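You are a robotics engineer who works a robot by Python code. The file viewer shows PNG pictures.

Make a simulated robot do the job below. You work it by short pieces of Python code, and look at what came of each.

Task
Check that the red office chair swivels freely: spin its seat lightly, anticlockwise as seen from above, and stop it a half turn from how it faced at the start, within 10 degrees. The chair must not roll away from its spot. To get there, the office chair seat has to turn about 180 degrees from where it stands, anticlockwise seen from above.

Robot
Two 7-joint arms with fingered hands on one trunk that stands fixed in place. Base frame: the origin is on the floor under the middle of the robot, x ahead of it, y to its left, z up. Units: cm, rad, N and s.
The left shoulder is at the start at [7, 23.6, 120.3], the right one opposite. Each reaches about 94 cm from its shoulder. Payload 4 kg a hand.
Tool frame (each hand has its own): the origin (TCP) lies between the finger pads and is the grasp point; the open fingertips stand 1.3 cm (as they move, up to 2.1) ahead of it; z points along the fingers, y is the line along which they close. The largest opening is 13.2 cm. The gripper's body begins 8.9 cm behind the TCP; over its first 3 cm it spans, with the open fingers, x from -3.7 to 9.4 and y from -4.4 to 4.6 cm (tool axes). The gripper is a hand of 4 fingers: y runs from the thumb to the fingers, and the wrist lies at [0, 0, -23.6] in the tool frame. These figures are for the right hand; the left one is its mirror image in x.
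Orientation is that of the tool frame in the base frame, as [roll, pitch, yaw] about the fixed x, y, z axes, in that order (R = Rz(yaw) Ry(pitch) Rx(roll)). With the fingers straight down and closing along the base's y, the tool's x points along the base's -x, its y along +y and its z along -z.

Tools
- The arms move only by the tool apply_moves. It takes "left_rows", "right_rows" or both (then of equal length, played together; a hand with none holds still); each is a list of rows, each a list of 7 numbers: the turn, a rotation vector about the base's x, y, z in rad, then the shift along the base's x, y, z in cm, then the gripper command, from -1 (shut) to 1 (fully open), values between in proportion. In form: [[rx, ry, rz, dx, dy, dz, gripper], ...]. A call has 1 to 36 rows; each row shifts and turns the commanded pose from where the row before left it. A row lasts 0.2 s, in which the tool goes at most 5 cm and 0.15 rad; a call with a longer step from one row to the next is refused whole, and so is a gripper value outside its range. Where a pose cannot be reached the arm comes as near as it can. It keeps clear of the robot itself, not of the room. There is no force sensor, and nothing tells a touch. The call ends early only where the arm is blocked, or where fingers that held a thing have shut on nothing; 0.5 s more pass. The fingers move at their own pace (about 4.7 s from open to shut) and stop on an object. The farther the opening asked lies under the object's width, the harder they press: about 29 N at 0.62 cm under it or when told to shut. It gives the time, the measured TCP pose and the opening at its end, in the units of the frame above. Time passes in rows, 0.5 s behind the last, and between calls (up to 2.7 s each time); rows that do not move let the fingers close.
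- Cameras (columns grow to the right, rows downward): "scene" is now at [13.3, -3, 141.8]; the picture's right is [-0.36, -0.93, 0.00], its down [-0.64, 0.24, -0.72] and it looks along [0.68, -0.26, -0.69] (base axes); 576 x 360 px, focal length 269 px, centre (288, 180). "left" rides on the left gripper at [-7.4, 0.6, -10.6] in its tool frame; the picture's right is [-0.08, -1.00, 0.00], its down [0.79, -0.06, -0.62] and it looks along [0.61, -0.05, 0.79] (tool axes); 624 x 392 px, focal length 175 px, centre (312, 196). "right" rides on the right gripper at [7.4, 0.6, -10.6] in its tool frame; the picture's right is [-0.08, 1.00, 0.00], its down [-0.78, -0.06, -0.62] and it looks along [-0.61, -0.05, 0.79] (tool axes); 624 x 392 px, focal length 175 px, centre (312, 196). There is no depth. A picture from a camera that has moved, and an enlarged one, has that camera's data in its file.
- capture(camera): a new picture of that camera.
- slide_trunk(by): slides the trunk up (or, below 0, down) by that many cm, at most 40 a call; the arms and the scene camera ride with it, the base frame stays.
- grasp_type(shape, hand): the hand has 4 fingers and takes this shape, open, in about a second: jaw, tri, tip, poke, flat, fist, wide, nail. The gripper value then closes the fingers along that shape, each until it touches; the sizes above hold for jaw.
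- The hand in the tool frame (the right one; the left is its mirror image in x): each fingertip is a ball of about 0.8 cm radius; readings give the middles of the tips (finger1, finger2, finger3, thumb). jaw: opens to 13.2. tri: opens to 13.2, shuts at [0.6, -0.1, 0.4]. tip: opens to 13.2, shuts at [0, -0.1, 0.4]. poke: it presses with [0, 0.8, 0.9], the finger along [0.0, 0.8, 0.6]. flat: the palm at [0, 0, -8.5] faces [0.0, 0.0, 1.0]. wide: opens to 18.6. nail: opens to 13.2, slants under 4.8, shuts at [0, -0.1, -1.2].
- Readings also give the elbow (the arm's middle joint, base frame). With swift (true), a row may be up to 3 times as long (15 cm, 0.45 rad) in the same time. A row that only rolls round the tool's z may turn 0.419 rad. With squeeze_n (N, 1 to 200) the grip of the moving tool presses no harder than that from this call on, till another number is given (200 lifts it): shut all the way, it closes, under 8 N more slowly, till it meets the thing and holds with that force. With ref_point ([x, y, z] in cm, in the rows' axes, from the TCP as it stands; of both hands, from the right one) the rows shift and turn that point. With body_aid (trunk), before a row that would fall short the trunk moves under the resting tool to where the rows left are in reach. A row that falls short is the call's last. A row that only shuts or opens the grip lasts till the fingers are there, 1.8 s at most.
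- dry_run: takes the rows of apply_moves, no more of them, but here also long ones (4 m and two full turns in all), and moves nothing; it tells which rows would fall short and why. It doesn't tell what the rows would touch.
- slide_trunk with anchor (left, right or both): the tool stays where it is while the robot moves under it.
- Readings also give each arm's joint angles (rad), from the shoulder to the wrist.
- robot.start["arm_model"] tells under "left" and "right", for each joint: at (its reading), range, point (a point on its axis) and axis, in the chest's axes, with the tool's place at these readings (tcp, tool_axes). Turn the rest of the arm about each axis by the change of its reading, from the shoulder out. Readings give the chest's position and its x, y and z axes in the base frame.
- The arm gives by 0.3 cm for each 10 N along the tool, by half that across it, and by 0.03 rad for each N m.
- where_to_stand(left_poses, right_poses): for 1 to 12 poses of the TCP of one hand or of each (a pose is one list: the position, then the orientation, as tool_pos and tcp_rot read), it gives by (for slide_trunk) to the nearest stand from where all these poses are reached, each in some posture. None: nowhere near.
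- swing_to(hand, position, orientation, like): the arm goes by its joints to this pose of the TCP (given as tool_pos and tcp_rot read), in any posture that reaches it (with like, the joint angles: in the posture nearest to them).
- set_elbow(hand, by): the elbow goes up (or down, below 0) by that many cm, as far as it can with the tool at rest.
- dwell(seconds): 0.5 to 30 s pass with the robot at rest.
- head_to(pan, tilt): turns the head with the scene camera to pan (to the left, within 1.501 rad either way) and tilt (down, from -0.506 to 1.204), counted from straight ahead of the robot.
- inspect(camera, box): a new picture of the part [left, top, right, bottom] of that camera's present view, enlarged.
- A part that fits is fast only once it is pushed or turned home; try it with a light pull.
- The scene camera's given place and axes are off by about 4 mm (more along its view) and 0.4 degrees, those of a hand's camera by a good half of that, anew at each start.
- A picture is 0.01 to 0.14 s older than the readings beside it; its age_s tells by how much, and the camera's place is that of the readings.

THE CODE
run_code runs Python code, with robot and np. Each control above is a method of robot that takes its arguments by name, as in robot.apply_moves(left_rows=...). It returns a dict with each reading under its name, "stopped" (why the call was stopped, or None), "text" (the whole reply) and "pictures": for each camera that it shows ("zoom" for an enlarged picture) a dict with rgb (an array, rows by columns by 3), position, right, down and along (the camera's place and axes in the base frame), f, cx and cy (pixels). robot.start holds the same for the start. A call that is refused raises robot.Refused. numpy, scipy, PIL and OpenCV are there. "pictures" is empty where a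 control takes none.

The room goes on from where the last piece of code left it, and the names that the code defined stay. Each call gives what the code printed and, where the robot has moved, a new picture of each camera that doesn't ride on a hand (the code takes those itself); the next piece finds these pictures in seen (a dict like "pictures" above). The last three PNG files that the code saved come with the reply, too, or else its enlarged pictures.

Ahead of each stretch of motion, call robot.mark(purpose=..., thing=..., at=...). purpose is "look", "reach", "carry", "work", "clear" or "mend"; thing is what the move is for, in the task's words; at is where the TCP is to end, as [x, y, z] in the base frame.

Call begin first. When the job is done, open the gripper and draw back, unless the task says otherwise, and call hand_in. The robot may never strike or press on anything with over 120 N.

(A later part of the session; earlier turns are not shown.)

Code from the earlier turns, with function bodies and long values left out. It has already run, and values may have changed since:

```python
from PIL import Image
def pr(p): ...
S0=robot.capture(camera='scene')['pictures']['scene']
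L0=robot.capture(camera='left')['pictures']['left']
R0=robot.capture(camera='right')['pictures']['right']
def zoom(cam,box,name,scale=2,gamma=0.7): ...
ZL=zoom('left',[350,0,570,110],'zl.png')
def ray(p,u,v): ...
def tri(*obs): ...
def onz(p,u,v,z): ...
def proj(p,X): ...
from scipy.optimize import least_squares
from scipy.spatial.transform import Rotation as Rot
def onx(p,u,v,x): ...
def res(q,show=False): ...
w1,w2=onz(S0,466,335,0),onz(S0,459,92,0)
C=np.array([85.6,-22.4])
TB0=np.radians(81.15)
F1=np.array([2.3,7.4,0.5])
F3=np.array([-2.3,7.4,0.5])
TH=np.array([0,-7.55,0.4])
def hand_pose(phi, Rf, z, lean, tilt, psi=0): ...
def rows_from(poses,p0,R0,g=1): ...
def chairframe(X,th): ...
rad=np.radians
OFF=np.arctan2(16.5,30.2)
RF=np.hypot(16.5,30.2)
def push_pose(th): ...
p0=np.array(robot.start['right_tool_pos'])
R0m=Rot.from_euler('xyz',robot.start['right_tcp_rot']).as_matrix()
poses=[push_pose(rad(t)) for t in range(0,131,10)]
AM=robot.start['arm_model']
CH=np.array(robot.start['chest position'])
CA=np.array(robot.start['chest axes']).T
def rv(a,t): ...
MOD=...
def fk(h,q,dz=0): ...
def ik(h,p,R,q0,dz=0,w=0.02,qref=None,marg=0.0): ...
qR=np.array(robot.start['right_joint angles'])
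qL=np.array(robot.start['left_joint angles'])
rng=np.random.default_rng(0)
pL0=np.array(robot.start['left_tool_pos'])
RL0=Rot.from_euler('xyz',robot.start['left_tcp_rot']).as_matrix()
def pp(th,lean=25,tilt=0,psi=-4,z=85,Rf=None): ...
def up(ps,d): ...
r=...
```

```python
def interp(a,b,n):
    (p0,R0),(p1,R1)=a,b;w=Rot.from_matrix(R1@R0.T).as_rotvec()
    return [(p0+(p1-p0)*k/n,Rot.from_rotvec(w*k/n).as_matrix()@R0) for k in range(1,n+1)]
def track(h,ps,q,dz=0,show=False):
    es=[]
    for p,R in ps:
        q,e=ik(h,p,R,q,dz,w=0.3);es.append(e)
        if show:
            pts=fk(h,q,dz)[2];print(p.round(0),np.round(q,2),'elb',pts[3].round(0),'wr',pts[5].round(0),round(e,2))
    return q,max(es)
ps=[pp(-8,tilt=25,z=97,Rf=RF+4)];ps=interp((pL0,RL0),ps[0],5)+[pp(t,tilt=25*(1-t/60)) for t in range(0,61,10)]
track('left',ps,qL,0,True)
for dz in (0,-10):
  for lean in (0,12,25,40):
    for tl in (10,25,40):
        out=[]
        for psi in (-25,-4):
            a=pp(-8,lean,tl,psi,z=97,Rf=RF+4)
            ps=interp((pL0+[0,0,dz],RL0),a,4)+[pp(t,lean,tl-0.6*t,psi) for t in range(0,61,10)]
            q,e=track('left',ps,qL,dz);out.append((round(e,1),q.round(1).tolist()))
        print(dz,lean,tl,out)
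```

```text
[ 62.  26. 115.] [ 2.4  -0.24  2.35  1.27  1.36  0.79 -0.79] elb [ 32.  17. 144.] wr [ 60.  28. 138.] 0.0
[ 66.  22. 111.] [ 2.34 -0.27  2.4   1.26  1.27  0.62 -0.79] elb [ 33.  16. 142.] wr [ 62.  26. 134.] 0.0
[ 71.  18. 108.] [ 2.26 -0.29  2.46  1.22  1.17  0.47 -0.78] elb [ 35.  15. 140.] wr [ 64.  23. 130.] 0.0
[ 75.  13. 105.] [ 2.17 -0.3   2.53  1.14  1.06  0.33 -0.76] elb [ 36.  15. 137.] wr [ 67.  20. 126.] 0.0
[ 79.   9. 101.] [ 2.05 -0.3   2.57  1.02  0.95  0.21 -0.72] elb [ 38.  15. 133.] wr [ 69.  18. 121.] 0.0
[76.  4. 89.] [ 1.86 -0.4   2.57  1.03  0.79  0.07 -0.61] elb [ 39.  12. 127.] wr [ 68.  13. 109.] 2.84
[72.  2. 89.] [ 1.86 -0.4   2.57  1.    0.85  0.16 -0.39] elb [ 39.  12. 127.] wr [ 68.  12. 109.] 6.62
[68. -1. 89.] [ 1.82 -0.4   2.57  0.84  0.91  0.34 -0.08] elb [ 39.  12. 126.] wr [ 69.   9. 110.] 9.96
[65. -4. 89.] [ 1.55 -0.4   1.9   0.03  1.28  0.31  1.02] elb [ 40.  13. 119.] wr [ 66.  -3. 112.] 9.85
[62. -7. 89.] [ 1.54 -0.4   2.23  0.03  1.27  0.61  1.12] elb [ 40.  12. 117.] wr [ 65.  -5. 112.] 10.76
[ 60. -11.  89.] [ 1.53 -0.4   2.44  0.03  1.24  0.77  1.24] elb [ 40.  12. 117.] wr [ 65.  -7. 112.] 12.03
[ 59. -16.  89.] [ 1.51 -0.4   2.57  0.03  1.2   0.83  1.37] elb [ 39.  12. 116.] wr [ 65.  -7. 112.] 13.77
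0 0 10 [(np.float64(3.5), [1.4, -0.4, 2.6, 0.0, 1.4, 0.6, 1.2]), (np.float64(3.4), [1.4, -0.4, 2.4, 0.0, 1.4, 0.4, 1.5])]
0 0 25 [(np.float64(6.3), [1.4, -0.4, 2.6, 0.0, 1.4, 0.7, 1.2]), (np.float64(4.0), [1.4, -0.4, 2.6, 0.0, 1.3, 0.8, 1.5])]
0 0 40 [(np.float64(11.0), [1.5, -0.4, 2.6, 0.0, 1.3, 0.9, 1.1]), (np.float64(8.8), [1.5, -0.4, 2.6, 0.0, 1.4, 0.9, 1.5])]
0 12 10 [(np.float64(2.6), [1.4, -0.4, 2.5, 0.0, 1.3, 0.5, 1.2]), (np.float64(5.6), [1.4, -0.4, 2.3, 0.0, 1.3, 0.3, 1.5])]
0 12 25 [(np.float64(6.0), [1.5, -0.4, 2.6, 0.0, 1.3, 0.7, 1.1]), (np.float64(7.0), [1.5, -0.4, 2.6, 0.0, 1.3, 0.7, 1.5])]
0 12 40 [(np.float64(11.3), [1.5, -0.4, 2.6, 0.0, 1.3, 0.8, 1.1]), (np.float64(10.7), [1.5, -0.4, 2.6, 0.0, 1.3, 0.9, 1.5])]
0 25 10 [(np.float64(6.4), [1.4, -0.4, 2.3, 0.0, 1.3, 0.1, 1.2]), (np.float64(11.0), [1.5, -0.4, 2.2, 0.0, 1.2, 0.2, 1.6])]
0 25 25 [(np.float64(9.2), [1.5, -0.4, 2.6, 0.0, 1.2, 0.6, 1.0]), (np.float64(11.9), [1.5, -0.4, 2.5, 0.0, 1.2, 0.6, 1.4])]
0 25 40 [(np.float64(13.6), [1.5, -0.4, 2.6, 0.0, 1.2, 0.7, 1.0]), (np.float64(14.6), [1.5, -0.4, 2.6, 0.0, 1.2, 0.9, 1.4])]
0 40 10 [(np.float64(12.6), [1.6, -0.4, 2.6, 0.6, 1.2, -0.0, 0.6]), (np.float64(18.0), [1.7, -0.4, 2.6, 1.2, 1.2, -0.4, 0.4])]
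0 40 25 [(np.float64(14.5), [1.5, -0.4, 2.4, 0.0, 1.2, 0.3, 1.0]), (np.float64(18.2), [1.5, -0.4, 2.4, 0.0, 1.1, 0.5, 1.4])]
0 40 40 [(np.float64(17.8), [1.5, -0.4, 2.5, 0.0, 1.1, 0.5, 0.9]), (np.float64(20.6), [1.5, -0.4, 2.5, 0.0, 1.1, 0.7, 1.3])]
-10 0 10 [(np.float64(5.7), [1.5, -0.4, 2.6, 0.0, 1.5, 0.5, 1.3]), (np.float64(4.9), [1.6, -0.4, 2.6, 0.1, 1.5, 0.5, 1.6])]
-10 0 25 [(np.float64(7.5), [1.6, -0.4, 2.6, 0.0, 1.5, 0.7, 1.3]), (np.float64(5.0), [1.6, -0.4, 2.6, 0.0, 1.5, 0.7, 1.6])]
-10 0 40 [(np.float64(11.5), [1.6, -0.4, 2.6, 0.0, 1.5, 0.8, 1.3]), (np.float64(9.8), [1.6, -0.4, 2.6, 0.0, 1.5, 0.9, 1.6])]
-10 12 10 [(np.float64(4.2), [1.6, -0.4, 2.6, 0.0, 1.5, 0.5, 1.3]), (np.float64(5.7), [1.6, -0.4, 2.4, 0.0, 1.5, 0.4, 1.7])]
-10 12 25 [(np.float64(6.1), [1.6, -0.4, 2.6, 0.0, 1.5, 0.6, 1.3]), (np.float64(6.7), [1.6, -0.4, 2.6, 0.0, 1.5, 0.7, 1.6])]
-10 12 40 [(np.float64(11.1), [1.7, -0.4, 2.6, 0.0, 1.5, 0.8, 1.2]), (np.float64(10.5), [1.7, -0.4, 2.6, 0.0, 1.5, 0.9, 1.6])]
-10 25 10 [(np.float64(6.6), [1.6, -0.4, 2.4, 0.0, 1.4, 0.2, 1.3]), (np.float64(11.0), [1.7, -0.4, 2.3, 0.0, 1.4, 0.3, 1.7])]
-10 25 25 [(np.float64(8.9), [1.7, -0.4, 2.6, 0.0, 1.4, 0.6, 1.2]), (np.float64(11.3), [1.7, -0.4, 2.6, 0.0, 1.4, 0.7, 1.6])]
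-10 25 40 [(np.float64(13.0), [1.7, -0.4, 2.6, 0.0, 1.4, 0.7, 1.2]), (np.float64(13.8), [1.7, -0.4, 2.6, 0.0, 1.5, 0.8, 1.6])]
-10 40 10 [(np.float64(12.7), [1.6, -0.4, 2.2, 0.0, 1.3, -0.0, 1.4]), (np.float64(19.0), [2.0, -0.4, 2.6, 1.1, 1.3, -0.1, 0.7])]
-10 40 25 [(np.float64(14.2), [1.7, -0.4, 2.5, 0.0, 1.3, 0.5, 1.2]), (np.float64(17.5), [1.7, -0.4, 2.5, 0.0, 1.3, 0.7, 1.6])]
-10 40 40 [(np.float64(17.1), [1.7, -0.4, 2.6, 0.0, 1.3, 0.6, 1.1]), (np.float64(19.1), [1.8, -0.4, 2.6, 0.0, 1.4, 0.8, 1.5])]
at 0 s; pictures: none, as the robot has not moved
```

```python
def best(h,th,dz,q0,nom,marg=0.06,z=85,Rf=None,wo=(1,1,1),bl=None):
    m=MOD[h];lo,hi=m['rg'][:,0]+marg,m['rg'][:,1]-marg
    lo=lo.copy();lo[3]=0.75
    if h=='left': lo[1]=-0.30
    def f(x):
        p,R=pp(th,*x[7:],z=z,Rf=Rf);P,RR,_,_=fk(h,x[:7],dz)
        return np.r_[P-p,30*Rot.from_matrix(RR@R.T).as_rotvec(),0.01*np.array(wo)*(x[7:]-nom),0.05*(x[:7]-q0)]
    s=least_squares(f,np.r_[np.clip(q0,lo+1e-3,hi-1e-3),nom],bounds=(np.r_[lo,0,-80,-70],np.r_[hi,80,80,70]),x_scale=np.r_[np.ones(7),50,50,50])
    return s.x[:7],s.x[7:],np.linalg.norm(s.fun[:6])
for dz in (0,-10,-20):
    q=qL
    for th in (-5,10,20,30,40):
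        q,o,e=best('left',th,dz,q,np.array([25,0,-4.]));print('L',dz,th,q.round(2),o.round(0),round(e,2),fk('left',q,dz)[2][5].round(0))
    q=qR
    for th in (60,50,40,30,20):
        q,o,e=best('right',th,dz,q,np.array([25,0,-4.]));print('R',dz,th,q.round(2),o.round(0),round(e,2),fk('right',q,dz)[2][5].round(0))
```

```text
L 0 -5 [ 1.75 -0.3   2.51  0.75  0.92  0.19 -0.46] [28. 17. -1.] 0.0 [ 71.  14. 109.]
L 0 10 [ 1.76 -0.3   2.51  0.75  1.12  0.27 -0.08] [28. -2. -4.] 0.0 [ 70.  13. 110.]
L 0 20 [ 1.74 -0.3   2.51  0.75  1.24  0.23  0.16] [ 28. -15.  -7.] 0.0 [ 68.  13. 108.]
L 0 30 [ 1.69 -0.3   2.51  0.75  1.35  0.13  0.38] [ 27. -29.  -9.] 0.01 [ 67.  12. 106.]
L 0 40 [ 1.61 -0.3   2.51  0.75  1.41 -0.02  0.7 ] [ 17. -46.   1.] 0.03 [ 65.  12. 101.]
R 0 60 [-1.09  2.51  0.81  2.04 -0.72 -0.3  -0.03] [26. 15. -1.] 0.0 [ 47. -19. 110.]
R 0 50 [-1.09  2.51  0.7   2.04 -0.41 -0.35  0.08] [24. 30.  1.] 0.01 [ 47. -20. 108.]
R 0 40 [-1.09  2.51  0.52  2.04  0.01 -0.4   0.24] [14. 48. -6.] 2.21 [ 46. -21. 105.]
R 0 30 [-1.09  2.51  0.59  2.02 -0.   -0.39  0.3 ] [13. 52.  1.] 6.34 [ 47. -20. 107.]
R 0 20 [-1.09  2.51  0.64  1.99 -0.   -0.39  0.32] [15. 56. 10.] 10.59 [ 49. -19. 108.]
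L -10 -5 [ 1.91 -0.28  2.51  0.75  1.06  0.28 -0.37] [28. 16. -1.] 0.0 [ 71.  14. 109.]
L -10 10 [ 1.92 -0.3   2.51  0.75  1.25  0.36  0.03] [27. -2. -4.] 0.0 [ 70.  13. 110.]
L -10 20 [ 1.9  -0.3   2.51  0.75  1.38  0.31  0.28] [ 27. -15.  -7.] 0.0 [ 69.  12. 108.]
L -10 30 [ 1.87 -0.3   2.51  0.89  1.41  0.21  0.93] [  6. -35.  29.] 0.12 [ 67.  15. 104.]
L -10 40 [ 1.77 -0.3   2.51  0.75  1.41  0.15  1.12] [  0. -39.  27.] 4.04 [ 68.  12. 100.]
R -10 60 [-1.09  2.51  1.18  2.   -1.21 -0.14  0.02] [25.  7. -3.] 0.0 [ 48. -16. 110.]
R -10 50 [-1.09  2.51  1.15  1.99 -1.02 -0.16  0.19] [24. 20. -0.] 0.01 [ 48. -16. 109.]
R -10 40 [-1.09  2.51  1.05  1.98 -0.75 -0.22  0.33] [19. 34.  2.] 0.01 [ 49. -15. 107.]
R -10 30 [-1.09  2.51  0.74  2.   -0.07 -0.39  0.3 ] [14. 57.  5.] 0.15 [ 49. -17. 101.]
R -10 20 [-1.09  2.51  0.75  1.97 -0.01 -0.39  0.33] [13. 62. 11.] 4.75 [ 50. -17. 102.]
L -20 -5 [ 2.07 -0.27  2.51  0.75  1.14  0.33 -0.3 ] [29. 19. -0.] 0.01 [ 70.  14. 109.]
L -20 10 [ 2.08 -0.3   2.51  0.75  1.34  0.41  0.12] [27.  1. -4.] 0.0 [ 68.  12. 110.]
L -20 20 [ 2.1  -0.3   2.51  0.88  1.41  0.3   0.54] [ 27. -19.  10.] 0.02 [ 67.  15. 108.]
L -20 30 [ 2.11 -0.3   2.51  1.22  1.41  0.1   1.13] [  0. -41.  56.] 2.38 [ 64.  20. 101.]
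L -20 40 [ 1.98 -0.3   2.51  0.9   1.41  0.15  1.26] [  0. -39.  39.] 7.65 [ 67.  15. 100.]
R -20 60 [-1.    2.51  1.37  1.93 -1.41  0.03 -0.03] [26.  7. -3.] 0.0 [ 48. -16. 110.]
R -20 50 [-1.09  2.51  1.47  1.91 -1.34 -0.03  0.16] [24. 19. -0.] 0.0 [ 48. -15. 109.]
R -20 40 [-1.09  2.51  1.39  1.9  -1.12 -0.07  0.33] [20. 31.  2.] 0.01 [ 50. -14. 108.]
R -20 30 [-1.09  2.51  1.26  1.89 -0.82 -0.15  0.45] [14. 44.  4.] 0.01 [ 51. -14. 105.]
R -20 20 [-1.09  2.51  0.96  1.92 -0.18 -0.36  0.42] [ 9. 65.  8.] 0.08 [ 52. -14.  98.]
at 0 s; pictures: none, as the robot has not moved
```

```python
def pq(th,lean,tilt,psi,zm=85.0,dR=0): return pp(th,lean,tilt,psi,z=zm-2.3*np.sin(rad(tilt)),Rf=RF+dR)
def Lp(th): return pq(th,27,np.interp(th,[-5,27],[8,-22]),np.interp(th,[-5,27],[-4,-8]))
def bez(P,n,v0,v1,vmax=None):
    # points along a cubic Bezier, n steps, with step lengths easing from v0 to v1
    u=np.linspace(0,1,400)[:,None];B=(1-u)**3*P[0]+3*u*(1-u)**2*P[1]+3*u*u*(1-u)*P[2]+u**3*P[3]
    s=np.r_[0,np.cumsum(np.linalg.norm(np.diff(B,axis=0),axis=1))];L=s[-1]
    k=(np.arange(n)+.5)/n;base=v0+(v1-v0)*k;bump=np.sin(np.pi*k)**0.7
    st=base+bump*(L-base.sum())/bump.sum();cs=np.cumsum(st)
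    return np.array([np.interp(cs,s,B[:,i]) for i in range(3)]).T,cs/L
def slerp(Ra,Rb,u): return Rot.from_rotvec(Rot.from_matrix(Rb@Ra.T).as_rotvec()*u).as_matrix()@Ra
pa,Ra=Lp(-3.5)
pts,us=bez([pL0,pL0+[9,-6,-10],pa+[1.5,8,3],pa],14,0,1.4)
posesL=[(p,slerp(RL0,Ra,u)) for p,u in zip(pts,us)]
ths=[-1.3,1.0,4.0,7.9,12.7,18.3,24.3,27.0]
posesL+=[Lp(t) for t in ths]
rowsL=rows_from(posesL,pL0,RL0)
for (p,R),r,t in zip(posesL,rowsL,[0]*14+ths):
    t=rad(max(t,0));print(p.round(1),round(np.linalg.norm(r[3:6]),1),round(np.linalg.norm(r[:3]),3),[chairframe(p+R@F,t).tolist() for F in (F1,F3,TH,np.array([-9.4,0,-8.9]))])
print(robot.dry_run(left_rows=rowsL)['text'])
track('left',posesL[10:],qL,0,True)
```

```text
[ 58.3  30.4 117.7] 0.8 0.009 [[54.9, 38.6, 117.2], [55.6, 34.0, 117.2], [40.5, 33.9, 117.4], [49.6, 25.8, 126.7]]
[ 59.4  29.6 116.5] 1.8 0.021 [[54.3, 37.4, 115.8], [55.1, 32.9, 115.8], [39.9, 32.6, 116.3], [49.2, 24.7, 125.5]]
[ 60.9  28.5 114.8] 2.6 0.029 [[53.4, 35.7, 113.8], [54.2, 31.2, 113.9], [39.1, 30.9, 114.8], [48.6, 23.2, 123.8]]
[ 62.8  27.1 112.6] 3.2 0.036 [[52.2, 33.7, 111.4], [53.1, 29.2, 111.5], [38.0, 28.7, 112.8], [47.9, 21.3, 121.7]]
[ 65.   25.4 110.1] 3.7 0.042 [[50.7, 31.4, 108.6], [51.7, 26.9, 108.8], [36.7, 26.2, 110.6], [47.0, 19.1, 119.3]]
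[ 67.2  23.5 107.4] 4.0 0.046 [[49.1, 29.0, 105.6], [50.1, 24.5, 105.8], [35.2, 23.6, 108.2], [45.9, 16.8, 116.6]]
[ 69.6  21.4 104.5] 4.3 0.048 [[47.2, 26.4, 102.4], [48.3, 21.9, 102.6], [33.5, 20.8, 105.7], [44.7, 14.4, 113.8]]
[ 71.9  19.1 101.6] 4.4 0.049 [[45.1, 23.8, 99.1], [46.3, 19.4, 99.4], [31.7, 18.1, 103.1], [43.3, 12.1, 110.9]]
[74.  16.6 98.7] 4.3 0.049 [[42.9, 21.4, 95.9], [44.2, 17.0, 96.3], [29.7, 15.5, 100.5], [41.7, 9.9, 108.0]]
[76.  14.1 96. ] 4.2 0.047 [[40.5, 19.1, 92.8], [41.9, 14.7, 93.2], [27.6, 13.2, 98.1], [40.0, 7.9, 105.2]]
[77.5 11.6 93.5] 3.9 0.044 [[38.1, 17.2, 90.0], [39.5, 12.8, 90.5], [25.5, 11.2, 95.9], [38.2, 6.2, 102.6]]
[78.7  9.1 91.3] 3.5 0.039 [[35.6, 15.7, 87.6], [37.1, 11.4, 88.1], [23.3, 9.6, 94.0], [36.3, 4.9, 100.4]]
[79.2  6.7 89.7] 2.9 0.033 [[33.2, 14.8, 85.8], [34.8, 10.5, 86.3], [21.1, 8.7, 92.6], [34.3, 4.3, 98.7]]
[79.1  4.8 88.8] 2.1 0.024 [[31.2, 14.6, 84.7], [32.8, 10.4, 85.3], [19.3, 8.5, 91.8], [32.7, 4.2, 97.7]]
[78.2  4.5 88.8] 1.0 0.049 [[30.6, 15.8, 84.8], [32.4, 11.6, 85.2], [19.0, 9.0, 91.9], [32.6, 5.0, 97.4]]
[77.2  4.2 88.8] 1.0 0.051 [[30.2, 16.5, 84.9], [32.1, 12.3, 85.1], [18.9, 9.3, 91.9], [32.6, 5.3, 97.1]]
[76.   3.8 88.8] 1.3 0.067 [[30.2, 16.5, 85.0], [32.0, 12.3, 85.0], [19.0, 9.0, 91.9], [32.8, 4.8, 96.7]]
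[74.4  3.1 88.8] 1.7 0.087 [[30.2, 16.5, 85.2], [32.0, 12.3, 84.8], [19.1, 8.7, 91.9], [33.0, 4.1, 96.0]]
[72.5  2.2 88.8] 2.1 0.107 [[30.2, 16.5, 85.3], [31.9, 12.3, 84.7], [19.2, 8.4, 91.8], [33.1, 3.3, 95.2]]
[70.4  0.9 88.7] 2.5 0.125 [[30.2, 16.5, 85.6], [31.9, 12.4, 84.4], [19.3, 8.0, 91.7], [33.3, 2.5, 94.1]]
[68.2 -0.8 88.6] 2.7 0.134 [[30.2, 16.5, 85.8], [31.8, 12.5, 84.2], [19.4, 7.6, 91.5], [33.4, 1.7, 92.9]]
[67.3 -1.6 88.5] 1.2 0.06 [[30.2, 16.5, 85.9], [31.7, 12.5, 84.1], [19.4, 7.4, 91.4], [33.4, 1.4, 92.4]]
left hand would fall short: row 10, 11, 12 (row 10: joint 3 at its end (1 is at the shoulder); short by 0.9 cm and 0.017 rad; another posture of the arm reaches the last pose; with body_aid the robot looks for a place from which the rows are in reach)
left fingertips at the last pose, as now bent (base frame): [[63.7, 4.0, 84.2], [62.0, 2.7, 85.1], [60.4, 1.4, 85.9], [72.4, -6.1, 91.5]]
[78. 12. 93.] [ 1.69 -0.05  2.57  0.34  1.23  0.56 -0.26] elb [ 42.  24. 122.] wr [ 73.  20. 115.] 1.04
[79.  9. 91.] [ 1.64 -0.07  2.57  0.3   1.17  0.51 -0.24] elb [ 42.  23. 120.] wr [ 73.  18. 113.] 1.53
[79.  7. 90.] [ 1.6  -0.1   2.57  0.28  1.13  0.47 -0.23] elb [ 42.  22. 119.] wr [ 73.  16. 111.] 1.75
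[79.  5. 89.] [ 1.58 -0.12  2.57  0.27  1.1   0.45 -0.21] elb [ 42.  21. 118.] wr [ 72.  15. 110.] 1.63
[78.  5. 89.] [ 1.58 -0.12  2.57  0.28  1.13  0.46 -0.16] elb [ 42.  21. 118.] wr [ 72.  15. 110.] 1.35
[77.  4. 89.] [ 1.58 -0.12  2.57  0.28  1.15  0.46 -0.1 ] elb [ 42.  21. 118.] wr [ 72.  14. 110.] 1.06
[76.  4. 89.] [ 1.59 -0.13  2.57  0.29  1.19  0.46 -0.02] elb [ 42.  21. 118.] wr [ 72.  14. 110.] 0.7
[74.  3. 89.] [ 1.59 -0.13  2.57  0.29  1.23  0.46  0.08] elb [ 42.  21. 118.] wr [ 71.  14. 110.] 0.24
[72.  2. 89.] [ 1.66 -0.2   2.51  0.48  1.25  0.36  0.13] elb [ 41.  18. 121.] wr [ 71.  13. 110.] 0.01
[70.  1. 89.] [ 1.72 -0.27  2.51  0.67  1.26  0.28  0.17] elb [ 41.  16. 123.] wr [ 69.  13. 109.] 0.0
[68. -1. 89.] [ 1.77 -0.32  2.53  0.82  1.26  0.21  0.22] elb [ 40.  14. 124.] wr [ 67.  12. 108.] 0.0
[67. -2. 89.] [ 1.78 -0.34  2.55  0.88  1.26  0.19  0.25] elb [ 40.  14. 125.] wr [ 67.  12. 108.] 0.0
at 0 s; pictures: scene
```

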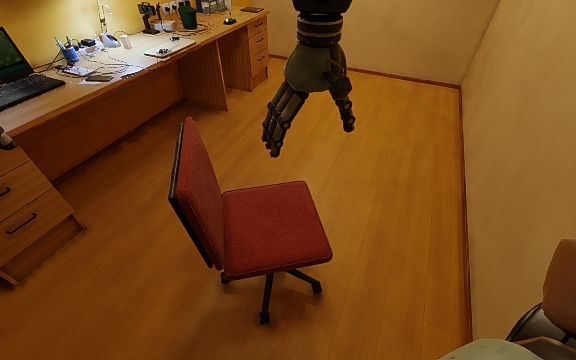

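```python
def Lp(th,dR=0): return pq(th,27,np.interp(th,[-2,27],[15,-21]),np.interp(th,[-2,27],[-2,-8]),dR=dR)
pa,Ra=Lp(-1.8,0.7)
pts,us=bez([pL0,pL0+[8,-7,-11],pa+[0.5,8,3.5],pa],14,0,1.1)
posesL=[(p,slerp(RL0,Ra,u)) for p,u in zip(pts,us)]
ths=[0.0,2.2,5.2,9.0,13.5,18.7,24.2,27.0]
posesL+=[Lp(t) for t in ths]
rowsL=rows_from(posesL,pL0,RL0)
for (p,R),r,t in list(zip(posesL,rowsL,[0]*14+ths))[6:]:
    t=rad(max(t,0));print(p.round(1),round(np.linalg.norm(r[3:6]),1),round(np.linalg.norm(r[:3]),3),[chairframe(p+R@F,t).tolist() for F in (F1,F3,TH,np.array([-9.4,0,-8.9]))])
print(robot.dry_run(left_rows=rowsL)['text'])
track('left',posesL,qL,0,True)
print(robot.capture(camera='scene').keys())
```

```text
[ 68.5  20.9 104. ] 4.2 0.054 [[46.6, 27.4, 101.7], [47.8, 23.0, 102.3], [32.9, 21.7, 105.1], [44.1, 16.2, 113.9]]
[ 70.7  18.7 101.1] 4.3 0.055 [[44.5, 24.9, 98.4], [45.8, 20.6, 99.1], [31.1, 19.2, 102.5], [42.7, 14.1, 111.1]]
[72.7 16.3 98.2] 4.2 0.055 [[42.3, 22.6, 95.2], [43.7, 18.3, 96.0], [29.2, 16.7, 100.0], [41.1, 12.2, 108.3]]
[74.5 13.9 95.5] 4.1 0.052 [[40.0, 20.4, 92.1], [41.5, 16.2, 93.1], [27.2, 14.4, 97.6], [39.5, 10.5, 105.6]]
[76.  11.4 93.1] 3.8 0.048 [[37.6, 18.5, 89.4], [39.2, 14.4, 90.4], [25.1, 12.5, 95.5], [37.7, 9.0, 103.2]]
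[77.1  9.  91. ] 3.3 0.042 [[35.2, 17.1, 87.1], [37.0, 13.0, 88.2], [23.0, 11.1, 93.7], [35.9, 8.0, 101.2]]
[77.6  6.9 89.5] 2.7 0.035 [[33.0, 16.2, 85.4], [34.9, 12.1, 86.6], [21.0, 10.2, 92.4], [34.1, 7.4, 99.6]]
[77.7  5.2 88.7] 1.9 0.024 [[31.3, 15.9, 84.4], [33.2, 11.8, 85.6], [19.5, 9.9, 91.6], [32.7, 7.3, 98.7]]
[77.2  4.3 88.7] 1.0 0.046 [[30.2, 16.5, 84.5], [32.2, 12.5, 85.5], [18.6, 10.0, 91.7], [32.0, 7.5, 98.5]]
[76.3  4.  88.7] 0.9 0.057 [[30.2, 16.5, 84.6], [32.2, 12.4, 85.4], [18.7, 9.7, 91.8], [32.3, 6.9, 98.2]]
[75.1  3.6 88.8] 1.3 0.077 [[30.2, 16.5, 84.8], [32.1, 12.4, 85.2], [18.8, 9.4, 91.8], [32.5, 6.1, 97.7]]
[73.7  2.9 88.8] 1.6 0.098 [[30.2, 16.5, 84.9], [32.1, 12.3, 85.1], [19.0, 9.1, 91.9], [32.8, 5.1, 97.0]]
[72.   2.  88.8] 1.9 0.116 [[30.2, 16.5, 85.2], [32.0, 12.3, 84.8], [19.1, 8.6, 91.9], [33.1, 4.1, 96.0]]
[70.1  0.7 88.7] 2.3 0.134 [[30.2, 16.5, 85.4], [31.9, 12.3, 84.6], [19.3, 8.2, 91.8], [33.3, 3.0, 94.8]]
[68.2 -0.8 88.6] 2.4 0.141 [[30.2, 16.5, 85.7], [31.8, 12.4, 84.3], [19.4, 7.7, 91.6], [33.4, 2.0, 93.4]]
[67.2 -1.6 88.6] 1.3 0.072 [[30.2, 16.5, 85.8], [31.7, 12.5, 84.2], [19.4, 7.5, 91.4], [33.4, 1.5, 92.6]]
every row is in reach
left fingertips at the last pose, as now bent (base frame): [[63.7, 4.0, 84.3], [62.0, 2.7, 85.1], [60.4, 1.4, 85.9], [72.3, -6.2, 91.5]]
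[ 58.  30. 118.] [ 2.45 -0.2   2.31  1.27  1.45  0.94 -0.78] elb [ 31.  19. 145.] wr [ 58.  31. 141.] 0.0
[ 59.  30. 116.] [ 2.43 -0.21  2.32  1.27  1.42  0.9  -0.78] elb [ 31.  18. 145.] wr [ 59.  30. 140.] 0.0
[ 61.  28. 115.] [ 2.39 -0.22  2.33  1.27  1.38  0.84 -0.78] elb [ 32.  18. 144.] wr [ 60.  30. 138.] 0.0
[ 62.  27. 112.] [ 2.35 -0.23  2.35  1.27  1.34  0.78 -0.78] elb [ 33.  18. 143.] wr [ 61.  29. 136.] 0.0
[ 64.  25. 110.] [ 2.31 -0.24  2.38  1.26  1.29  0.71 -0.77] elb [ 34.  17. 142.] wr [ 62.  28. 133.] 0.0
[ 66.  23. 107.] [ 2.25 -0.24  2.42  1.23  1.24  0.64 -0.75] elb [ 35.  17. 140.] wr [ 64.  27. 130.] 0.0
[ 68.  21. 104.] [ 2.19 -0.24  2.46  1.2   1.18  0.57 -0.73] elb [ 36.  17. 138.] wr [ 65.  25. 127.] 0.0
[ 71.  19. 101.] [ 2.13 -0.24  2.5   1.15  1.12  0.51 -0.71] elb [ 37.  17. 136.] wr [ 66.  24. 124.] 0.0
[73. 16. 98.] [ 2.06 -0.24  2.54  1.09  1.06  0.45 -0.68] elb [ 38.  17. 134.] wr [ 68.  22. 120.] 0.0
[75. 14. 95.] [ 1.99 -0.24  2.57  1.03  1.01  0.4  -0.64] elb [ 39.  17. 132.] wr [ 69.  21. 117.] 0.0
[76. 11. 93.] [ 1.92 -0.25  2.57  0.95  0.98  0.34 -0.59] elb [ 40.  17. 129.] wr [ 69.  19. 114.] 0.0
[77.  9. 91.] [ 1.86 -0.27  2.57  0.9   0.95  0.28 -0.54] elb [ 40.  16. 127.] wr [ 70.  17. 112.] 0.0
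[78.  7. 90.] [ 1.82 -0.29  2.57  0.87  0.92  0.24 -0.51] elb [ 40.  15. 126.] wr [ 70.  15. 110.] 0.0
[78.  5. 89.] [ 1.8  -0.32  2.57  0.87  0.89  0.2  -0.49] elb [ 40.  14. 125.] wr [ 70.  14. 109.] 0.0
[77.  4. 89.] [ 1.8  -0.32  2.57  0.85  0.91  0.22 -0.43] elb [ 40.  14. 125.] wr [ 70.  13. 109.] 0.0
[76.  4. 89.] [ 1.81 -0.33  2.57  0.86  0.94  0.24 -0.37] elb [ 40.  14. 126.] wr [ 69.  13. 109.] 0.0
[75.  4. 89.] [ 1.81 -0.33  2.57  0.86  0.97  0.26 -0.29] elb [ 40.  14. 126.] wr [ 69.  13. 110.] 0.0
[74.  3. 89.] [ 1.82 -0.33  2.57  0.87  1.02  0.27 -0.2 ] elb [ 40.  14. 126.] wr [ 69.  12. 110.] 0.0
[72.  2. 89.] [ 1.82 -0.34  2.57  0.88  1.08  0.28 -0.08] elb [ 40.  14. 126.] wr [ 68.  12. 110.] 0.0
[70.  1. 89.] [ 1.81 -0.34  2.57  0.89  1.15  0.26  0.04] elb [ 40.  14. 126.] wr [ 68.  12. 109.] 0.0
[68. -1. 89.] [ 1.81 -0.35  2.57  0.91  1.21  0.22  0.16] elb [ 40.  13. 126.] wr [ 67.  12. 109.] 0.0
[67. -2. 89.] [ 1.8  -0.35  2.57  0.92  1.24  0.19  0.22] elb [ 40.  13. 125.] wr [ 66.  11. 108.] 0.0
dict_keys(['stopped', 'text', 'taken', 'pictures'])
at 0 s; pictures: scene
```

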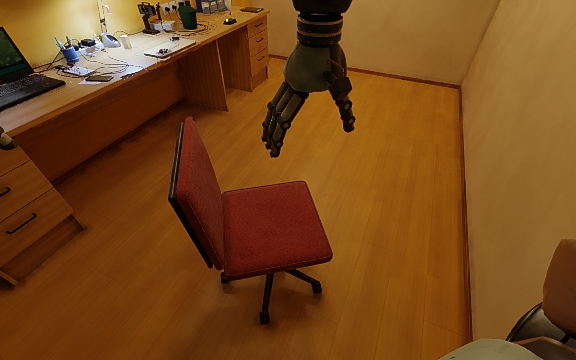

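```python
pts,us=bez([pL0,pL0+[8,-7,-11],pa+[0.5,8,3.5],pa],14,0,0)
posesA=[(p,slerp(RL0,Ra,u)) for p,u in zip(pts,us)]
rowsA=rows_from(posesA,pL0,RL0)
t=robot.dry_run(left_rows=rowsA)['text'];print(t)
assert t.startswith('every row')
robot.mark(purpose='reach',thing='red office chair',at=pa.round(1).tolist())
rA=robot.apply_moves(left_rows=rowsA);print(rA['text']);print(pa,Rot.from_matrix(Ra).as_euler('xyz'))
ZT1=zoom('scene',[100,110,280,222],'zt.png',gamma=0.6)
ZL1=zoom('left',[0,0,624,392],'zl.png',gamma=0.6)
```

```text
every row is in reach
left fingertips at the last pose, as now bent (base frame): [[78.9, 12.4, 85.7], [76.7, 11.8, 85.1], [74.6, 11.2, 84.5], [78.7, -1.5, 91.8]]
clock: 3.8
left_tool_pos: [77.5, 5.47, 88.81]
left_tcp_rot: [-2.676, 0.258, -2.87]
left_grip_width: 13.2
left_shape: jaw
left_fingertips: [[-2.31, 7.39, 0.45], [0.04, 7.34, 0.55], [2.28, 7.37, 0.51], [-0.03, -7.61, 0.36]]
left_joint angles: [1.768, -0.386, 2.347, 0.869, 1.016, 0.058, -0.37]
left_elbow: [39.9, 12.42, 124.72]
right_tool_pos: [48.58, -21.45, 115.09]
right_tcp_rot: [3.138, 0.002, -3.14]
right_grip_width: 13.18
right_shape: jaw
right_fingertips: [[2.28, 7.42, 0.52], [0.01, 7.39, 0.53], [-2.3, 7.34, 0.49], [-0.03, -7.49, 0.35]]
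right_joint angles: [-0.599, 2.553, 1.019, 1.813, -1.463, 0.761, 1.044]
right_elbow: [25.34, -40.23, 144.6]
left joints allow a turn about the tool's z of: [0.349, -3.491]
trunk travel left (down, up): [-68.2, 25.8]
chest position: [0.49, -0.06, 120.34]
chest axes: [[1.0, 0.0, -0.0041], [0.0, 1.0, 0.0009], [0.0041, -0.0009, 1.0]]
head pan, tilt: [-0.363, 0.757]
[77.70651349  5.21893783 88.67961252] [-2.67035376  0.25746616 -2.86305655]
at 4 s; pictures: scene, zt.png, zl.png
```

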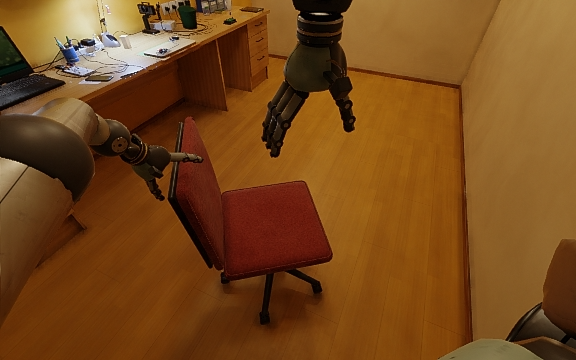

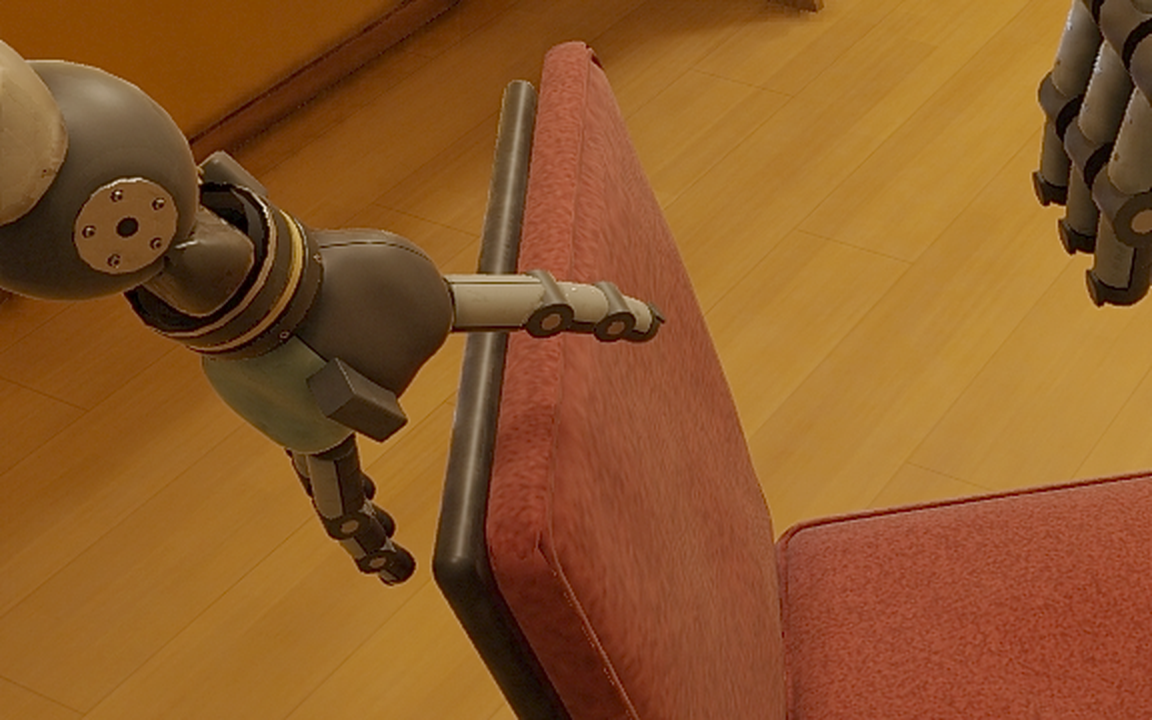

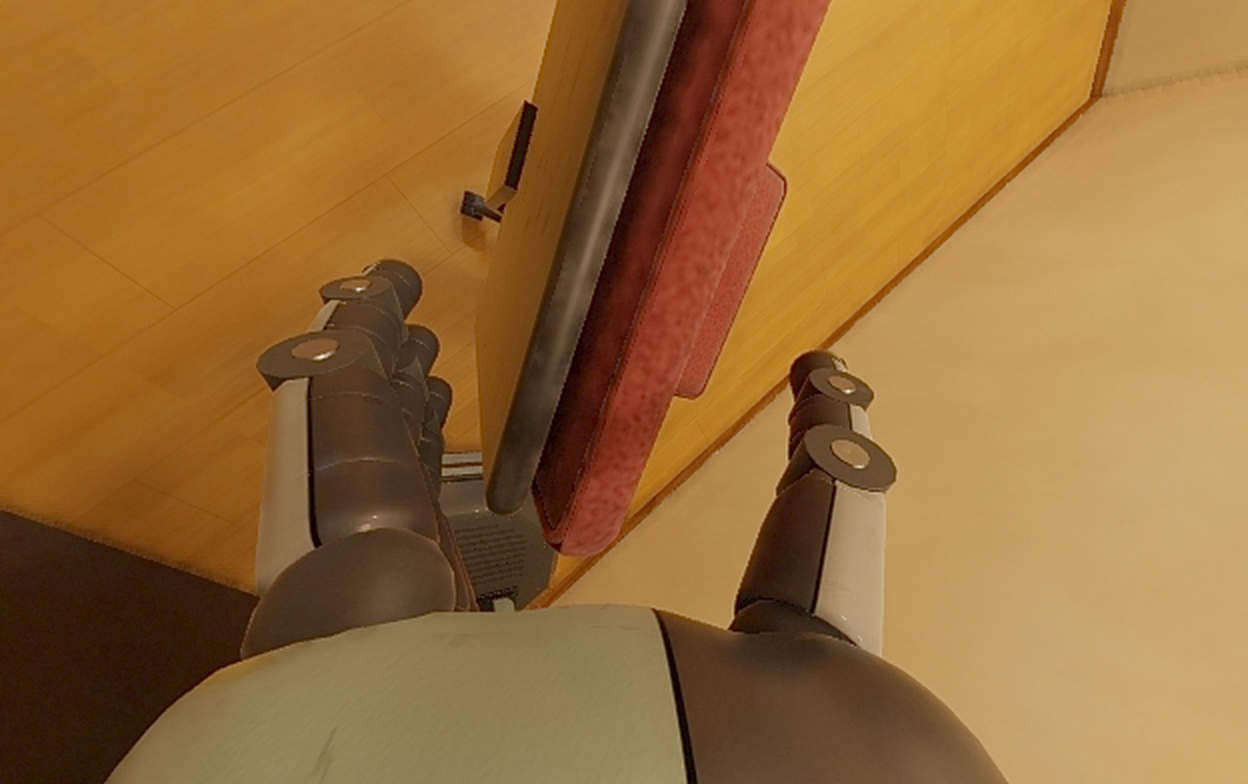

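```python
X,e=tri((ZT1,457,563),(ZL1,505,495),(ZL,542,165));print(X,e,chairframe(X,0))
X,e=tri((ZT1,518,548),(ZL1,585,540));print(X,e,chairframe(X,0))
def cur(r,h): return np.array(r[h+'_tool_pos']),Rot.from_euler('xyz',r[h+'_tcp_rot']).as_matrix()
p,R=cur(rA,'left');print(chairframe(p+R@F1,0),proj(ZT1,p+R@F1),proj(ZT1,p+R@TH),proj(ZL1,p+R@F1))
ths=[0.0,2.0,4.6,8.0,12.2,17.2,22.6,28.0]
posesP=[Lp(t) for t in ths]
rowsP=rows_from(posesP,pa,Ra)
print([round(np.linalg.norm(r[:3]),3) for r in rowsP])
print(robot.dry_run(left_rows=rowsP)['text'])
c=robot.capture(camera='scene');print(c['taken'],c['text'])
```

```text
[71.3  8.8 87.3] [0.25, 0.3, 0.39] [28.6 18.9 87.3]
[70.   5.9 88.9] [0.28, 0.28] [25.6 19.8 88.9]
[31.6 16.1 84.6] [417.22865339 571.86010157] [657.54461449 330.31382486] [438.00347278 402.20664987]
[np.float64(0.046), np.float64(0.051), np.float64(0.067), np.float64(0.087), np.float64(0.108), np.float64(0.129), np.float64(0.139), np.float64(0.123)]
every row is in reach
left fingertips at the last pose, as now bent (base frame): [[63.3, 3.6, 84.3], [61.6, 2.3, 85.1], [59.9, 0.9, 85.9], [72.0, -6.4, 91.5]]
 taken
at 4 s; pictures: scene
```

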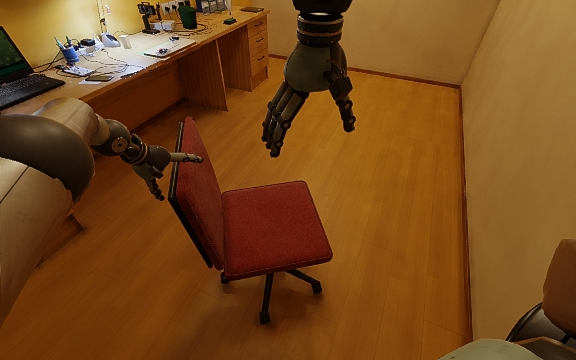

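```python
import cv2
def redmask(rgb):
    f=cv2.GaussianBlur(rgb,(3,3),0).astype(float)
    return (f[...,1]<0.33*f[...,0])&(f[...,0]>45)&(f[...,2]>0.25*f[...,1])
robot.mark(purpose='work',thing='red office chair',at=posesP[-1][0].round(1).tolist())
rP=robot.apply_moves(left_rows=rowsP)
seq=[(rP['clock'],rP['pictures']['scene'] if 'scene' in rP['pictures'] else robot.capture(camera='scene')['pictures']['scene'])]
for i in range(8):
    d=robot.dwell(seconds=0.5)
    seq.append((d['clock'],robot.capture(camera='scene')['pictures']['scene']))
    df=cv2.erode((redmask(seq[-1][1]['rgb'])^redmask(seq[-2][1]['rgb']))[110:,130:400].astype(np.uint8),np.ones((2,2),np.uint8)).sum()
    print(d['clock'],df)
    if df<15:break
print(rP['text'],rP['pictures'].keys())
ims=[s[1]['rgb'][90:,100:420] for s in seq]
while len(ims)%3: ims.append(ims[-1]*0)
Image.fromarray(np.vstack([np.hstack(ims[i:i+3]) for i in range(0,len(ims),3)])).save('seq.png')
ZS2=zoom('scene',[100,110,420,340],'zs.png')
```

```text
6.5 2
clock: 6.0
left_tool_pos: [66.66, -1.8, 88.7]
left_tcp_rot: [-2.672, -0.364, -2.453]
left_grip_width: 13.17
left_shape: jaw
left_fingertips: [[-2.31, 7.39, 0.45], [0.04, 7.34, 0.55], [2.31, 6.93, 0.67], [0.03, -7.58, 0.24]]
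left_joint angles: [1.841, -0.4, 2.539, 1.016, 1.243, 0.136, 0.195]
left_elbow: [38.98, 11.59, 126.69]
right_tool_pos: [48.6, -21.5, 115.07]
right_tcp_rot: [3.136, 0.002, -3.14]
right_grip_width: 13.18
right_shape: jaw
right_fingertips: [[2.28, 7.42, 0.52], [0.01, 7.39, 0.53], [-2.3, 7.34, 0.49], [-0.03, -7.49, 0.35]]
right_joint angles: [-0.599, 2.555, 1.019, 1.813, -1.463, 0.759, 1.042]
right_elbow: [25.34, -40.23, 144.6]
left joints allow a turn about the tool's z of: [0.0, -2.793]
trunk travel left (down, up): [-68.2, 25.8]
chest position: [0.48, -0.09, 120.33]
chest axes: [[1.0, -0.0002, -0.004], [0.0002, 1.0, 0.001], [0.004, -0.001, 1.0]]
head pan, tilt: [-0.363, 0.757] dict_keys([])
at 7 s; pictures: scene, seq.png, zs.png
```

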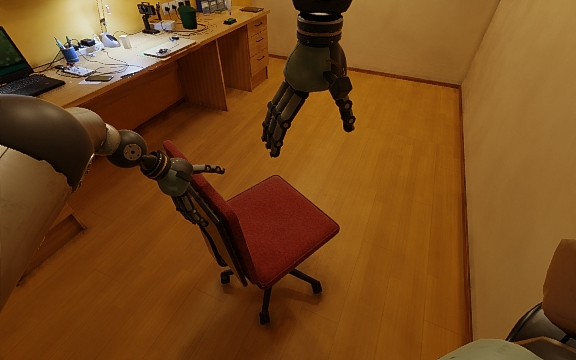

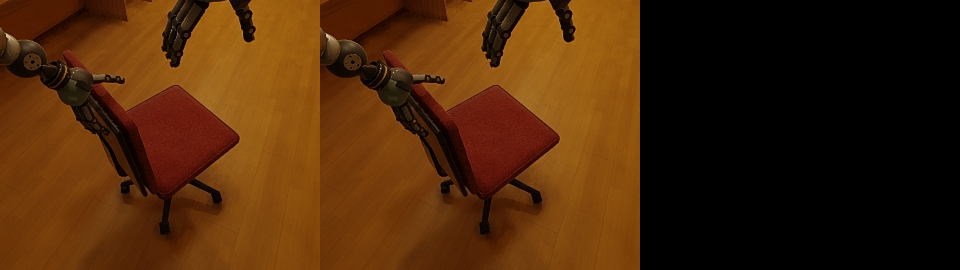

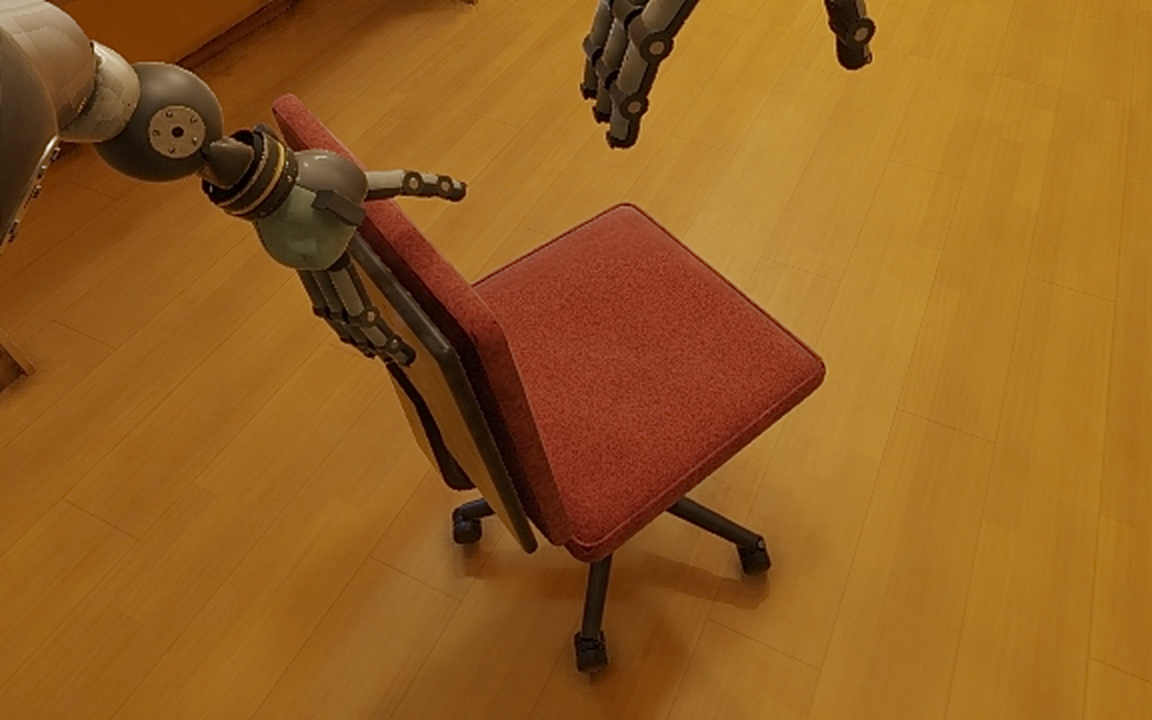

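```python
ZR2=zoom('right',[230,80,470,280],'zr.png')
ZL2=zoom('left',[0,0,624,392],'zl.png',gamma=0.6)
ZB2=zoom('scene',[205,255,335,335],'zb.png',gamma=0.55)
pr(ZS2);pr(ZR2)
print(d['text'])
```

```text
{'position': [13.36, -3.11, 141.75], 'right': [-0.3556, -0.9346, 0.0005], 'down': [-0.6446, 0.2449, -0.7243], 'along': [0.6768, -0.2578, -0.6895], 'f': 420.9, 'cx': 331.8, 'cy': 109.6, 'age_s': 0.029, 'rgb': (360, 576, 3), 'scale': 2}
{'position': [41.2, -20.98, 125.73], 'right': [0.0781, 0.9969, 0.0043], 'down': [0.7837, -0.0641, 0.6179], 'along': [0.6162, -0.0449, -0.7862], 'f': 342.9, 'cx': 237.5, 'cy': 227.4, 'age_s': 0.043, 'rgb': (392, 624, 3), 'scale': 2}
clock: 6.5
left_tool_pos: [66.62, -1.78, 88.69]
left_tcp_rot: [-2.672, -0.364, -2.453]
left_grip_width: 13.18
left_shape: jaw
left_fingertips: [[-2.31, 7.39, 0.45], [0.04, 7.34, 0.55], [2.37, 7.41, 0.51], [-0.02, -7.57, 0.37]]
left_joint angles: [1.843, -0.401, 2.539, 1.018, 1.243, 0.136, 0.194]
left_elbow: [38.98, 11.59, 126.69]
right_tool_pos: [48.58, -21.46, 115.08]
right_tcp_rot: [3.136, 0.002, -3.14]
right_grip_width: 13.18
right_shape: jaw
right_fingertips: [[2.28, 7.42, 0.52], [0.01, 7.39, 0.53], [-2.3, 7.34, 0.49], [-0.03, -7.49, 0.35]]
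right_joint angles: [-0.599, 2.555, 1.019, 1.813, -1.463, 0.761, 1.042]
right_elbow: [25.34, -40.23, 144.6]
trunk travel left (down, up): [-68.2, 25.8]
chest position: [0.47, -0.08, 120.33]
chest axes: [[1.0, 0.0, -0.0039], [0.0, 1.0, 0.001], [0.0039, -0.001, 1.0]]
head pan, tilt: [-0.363, 0.757]
at 7 s; pictures: zr.png, zl.png, zb.png
```

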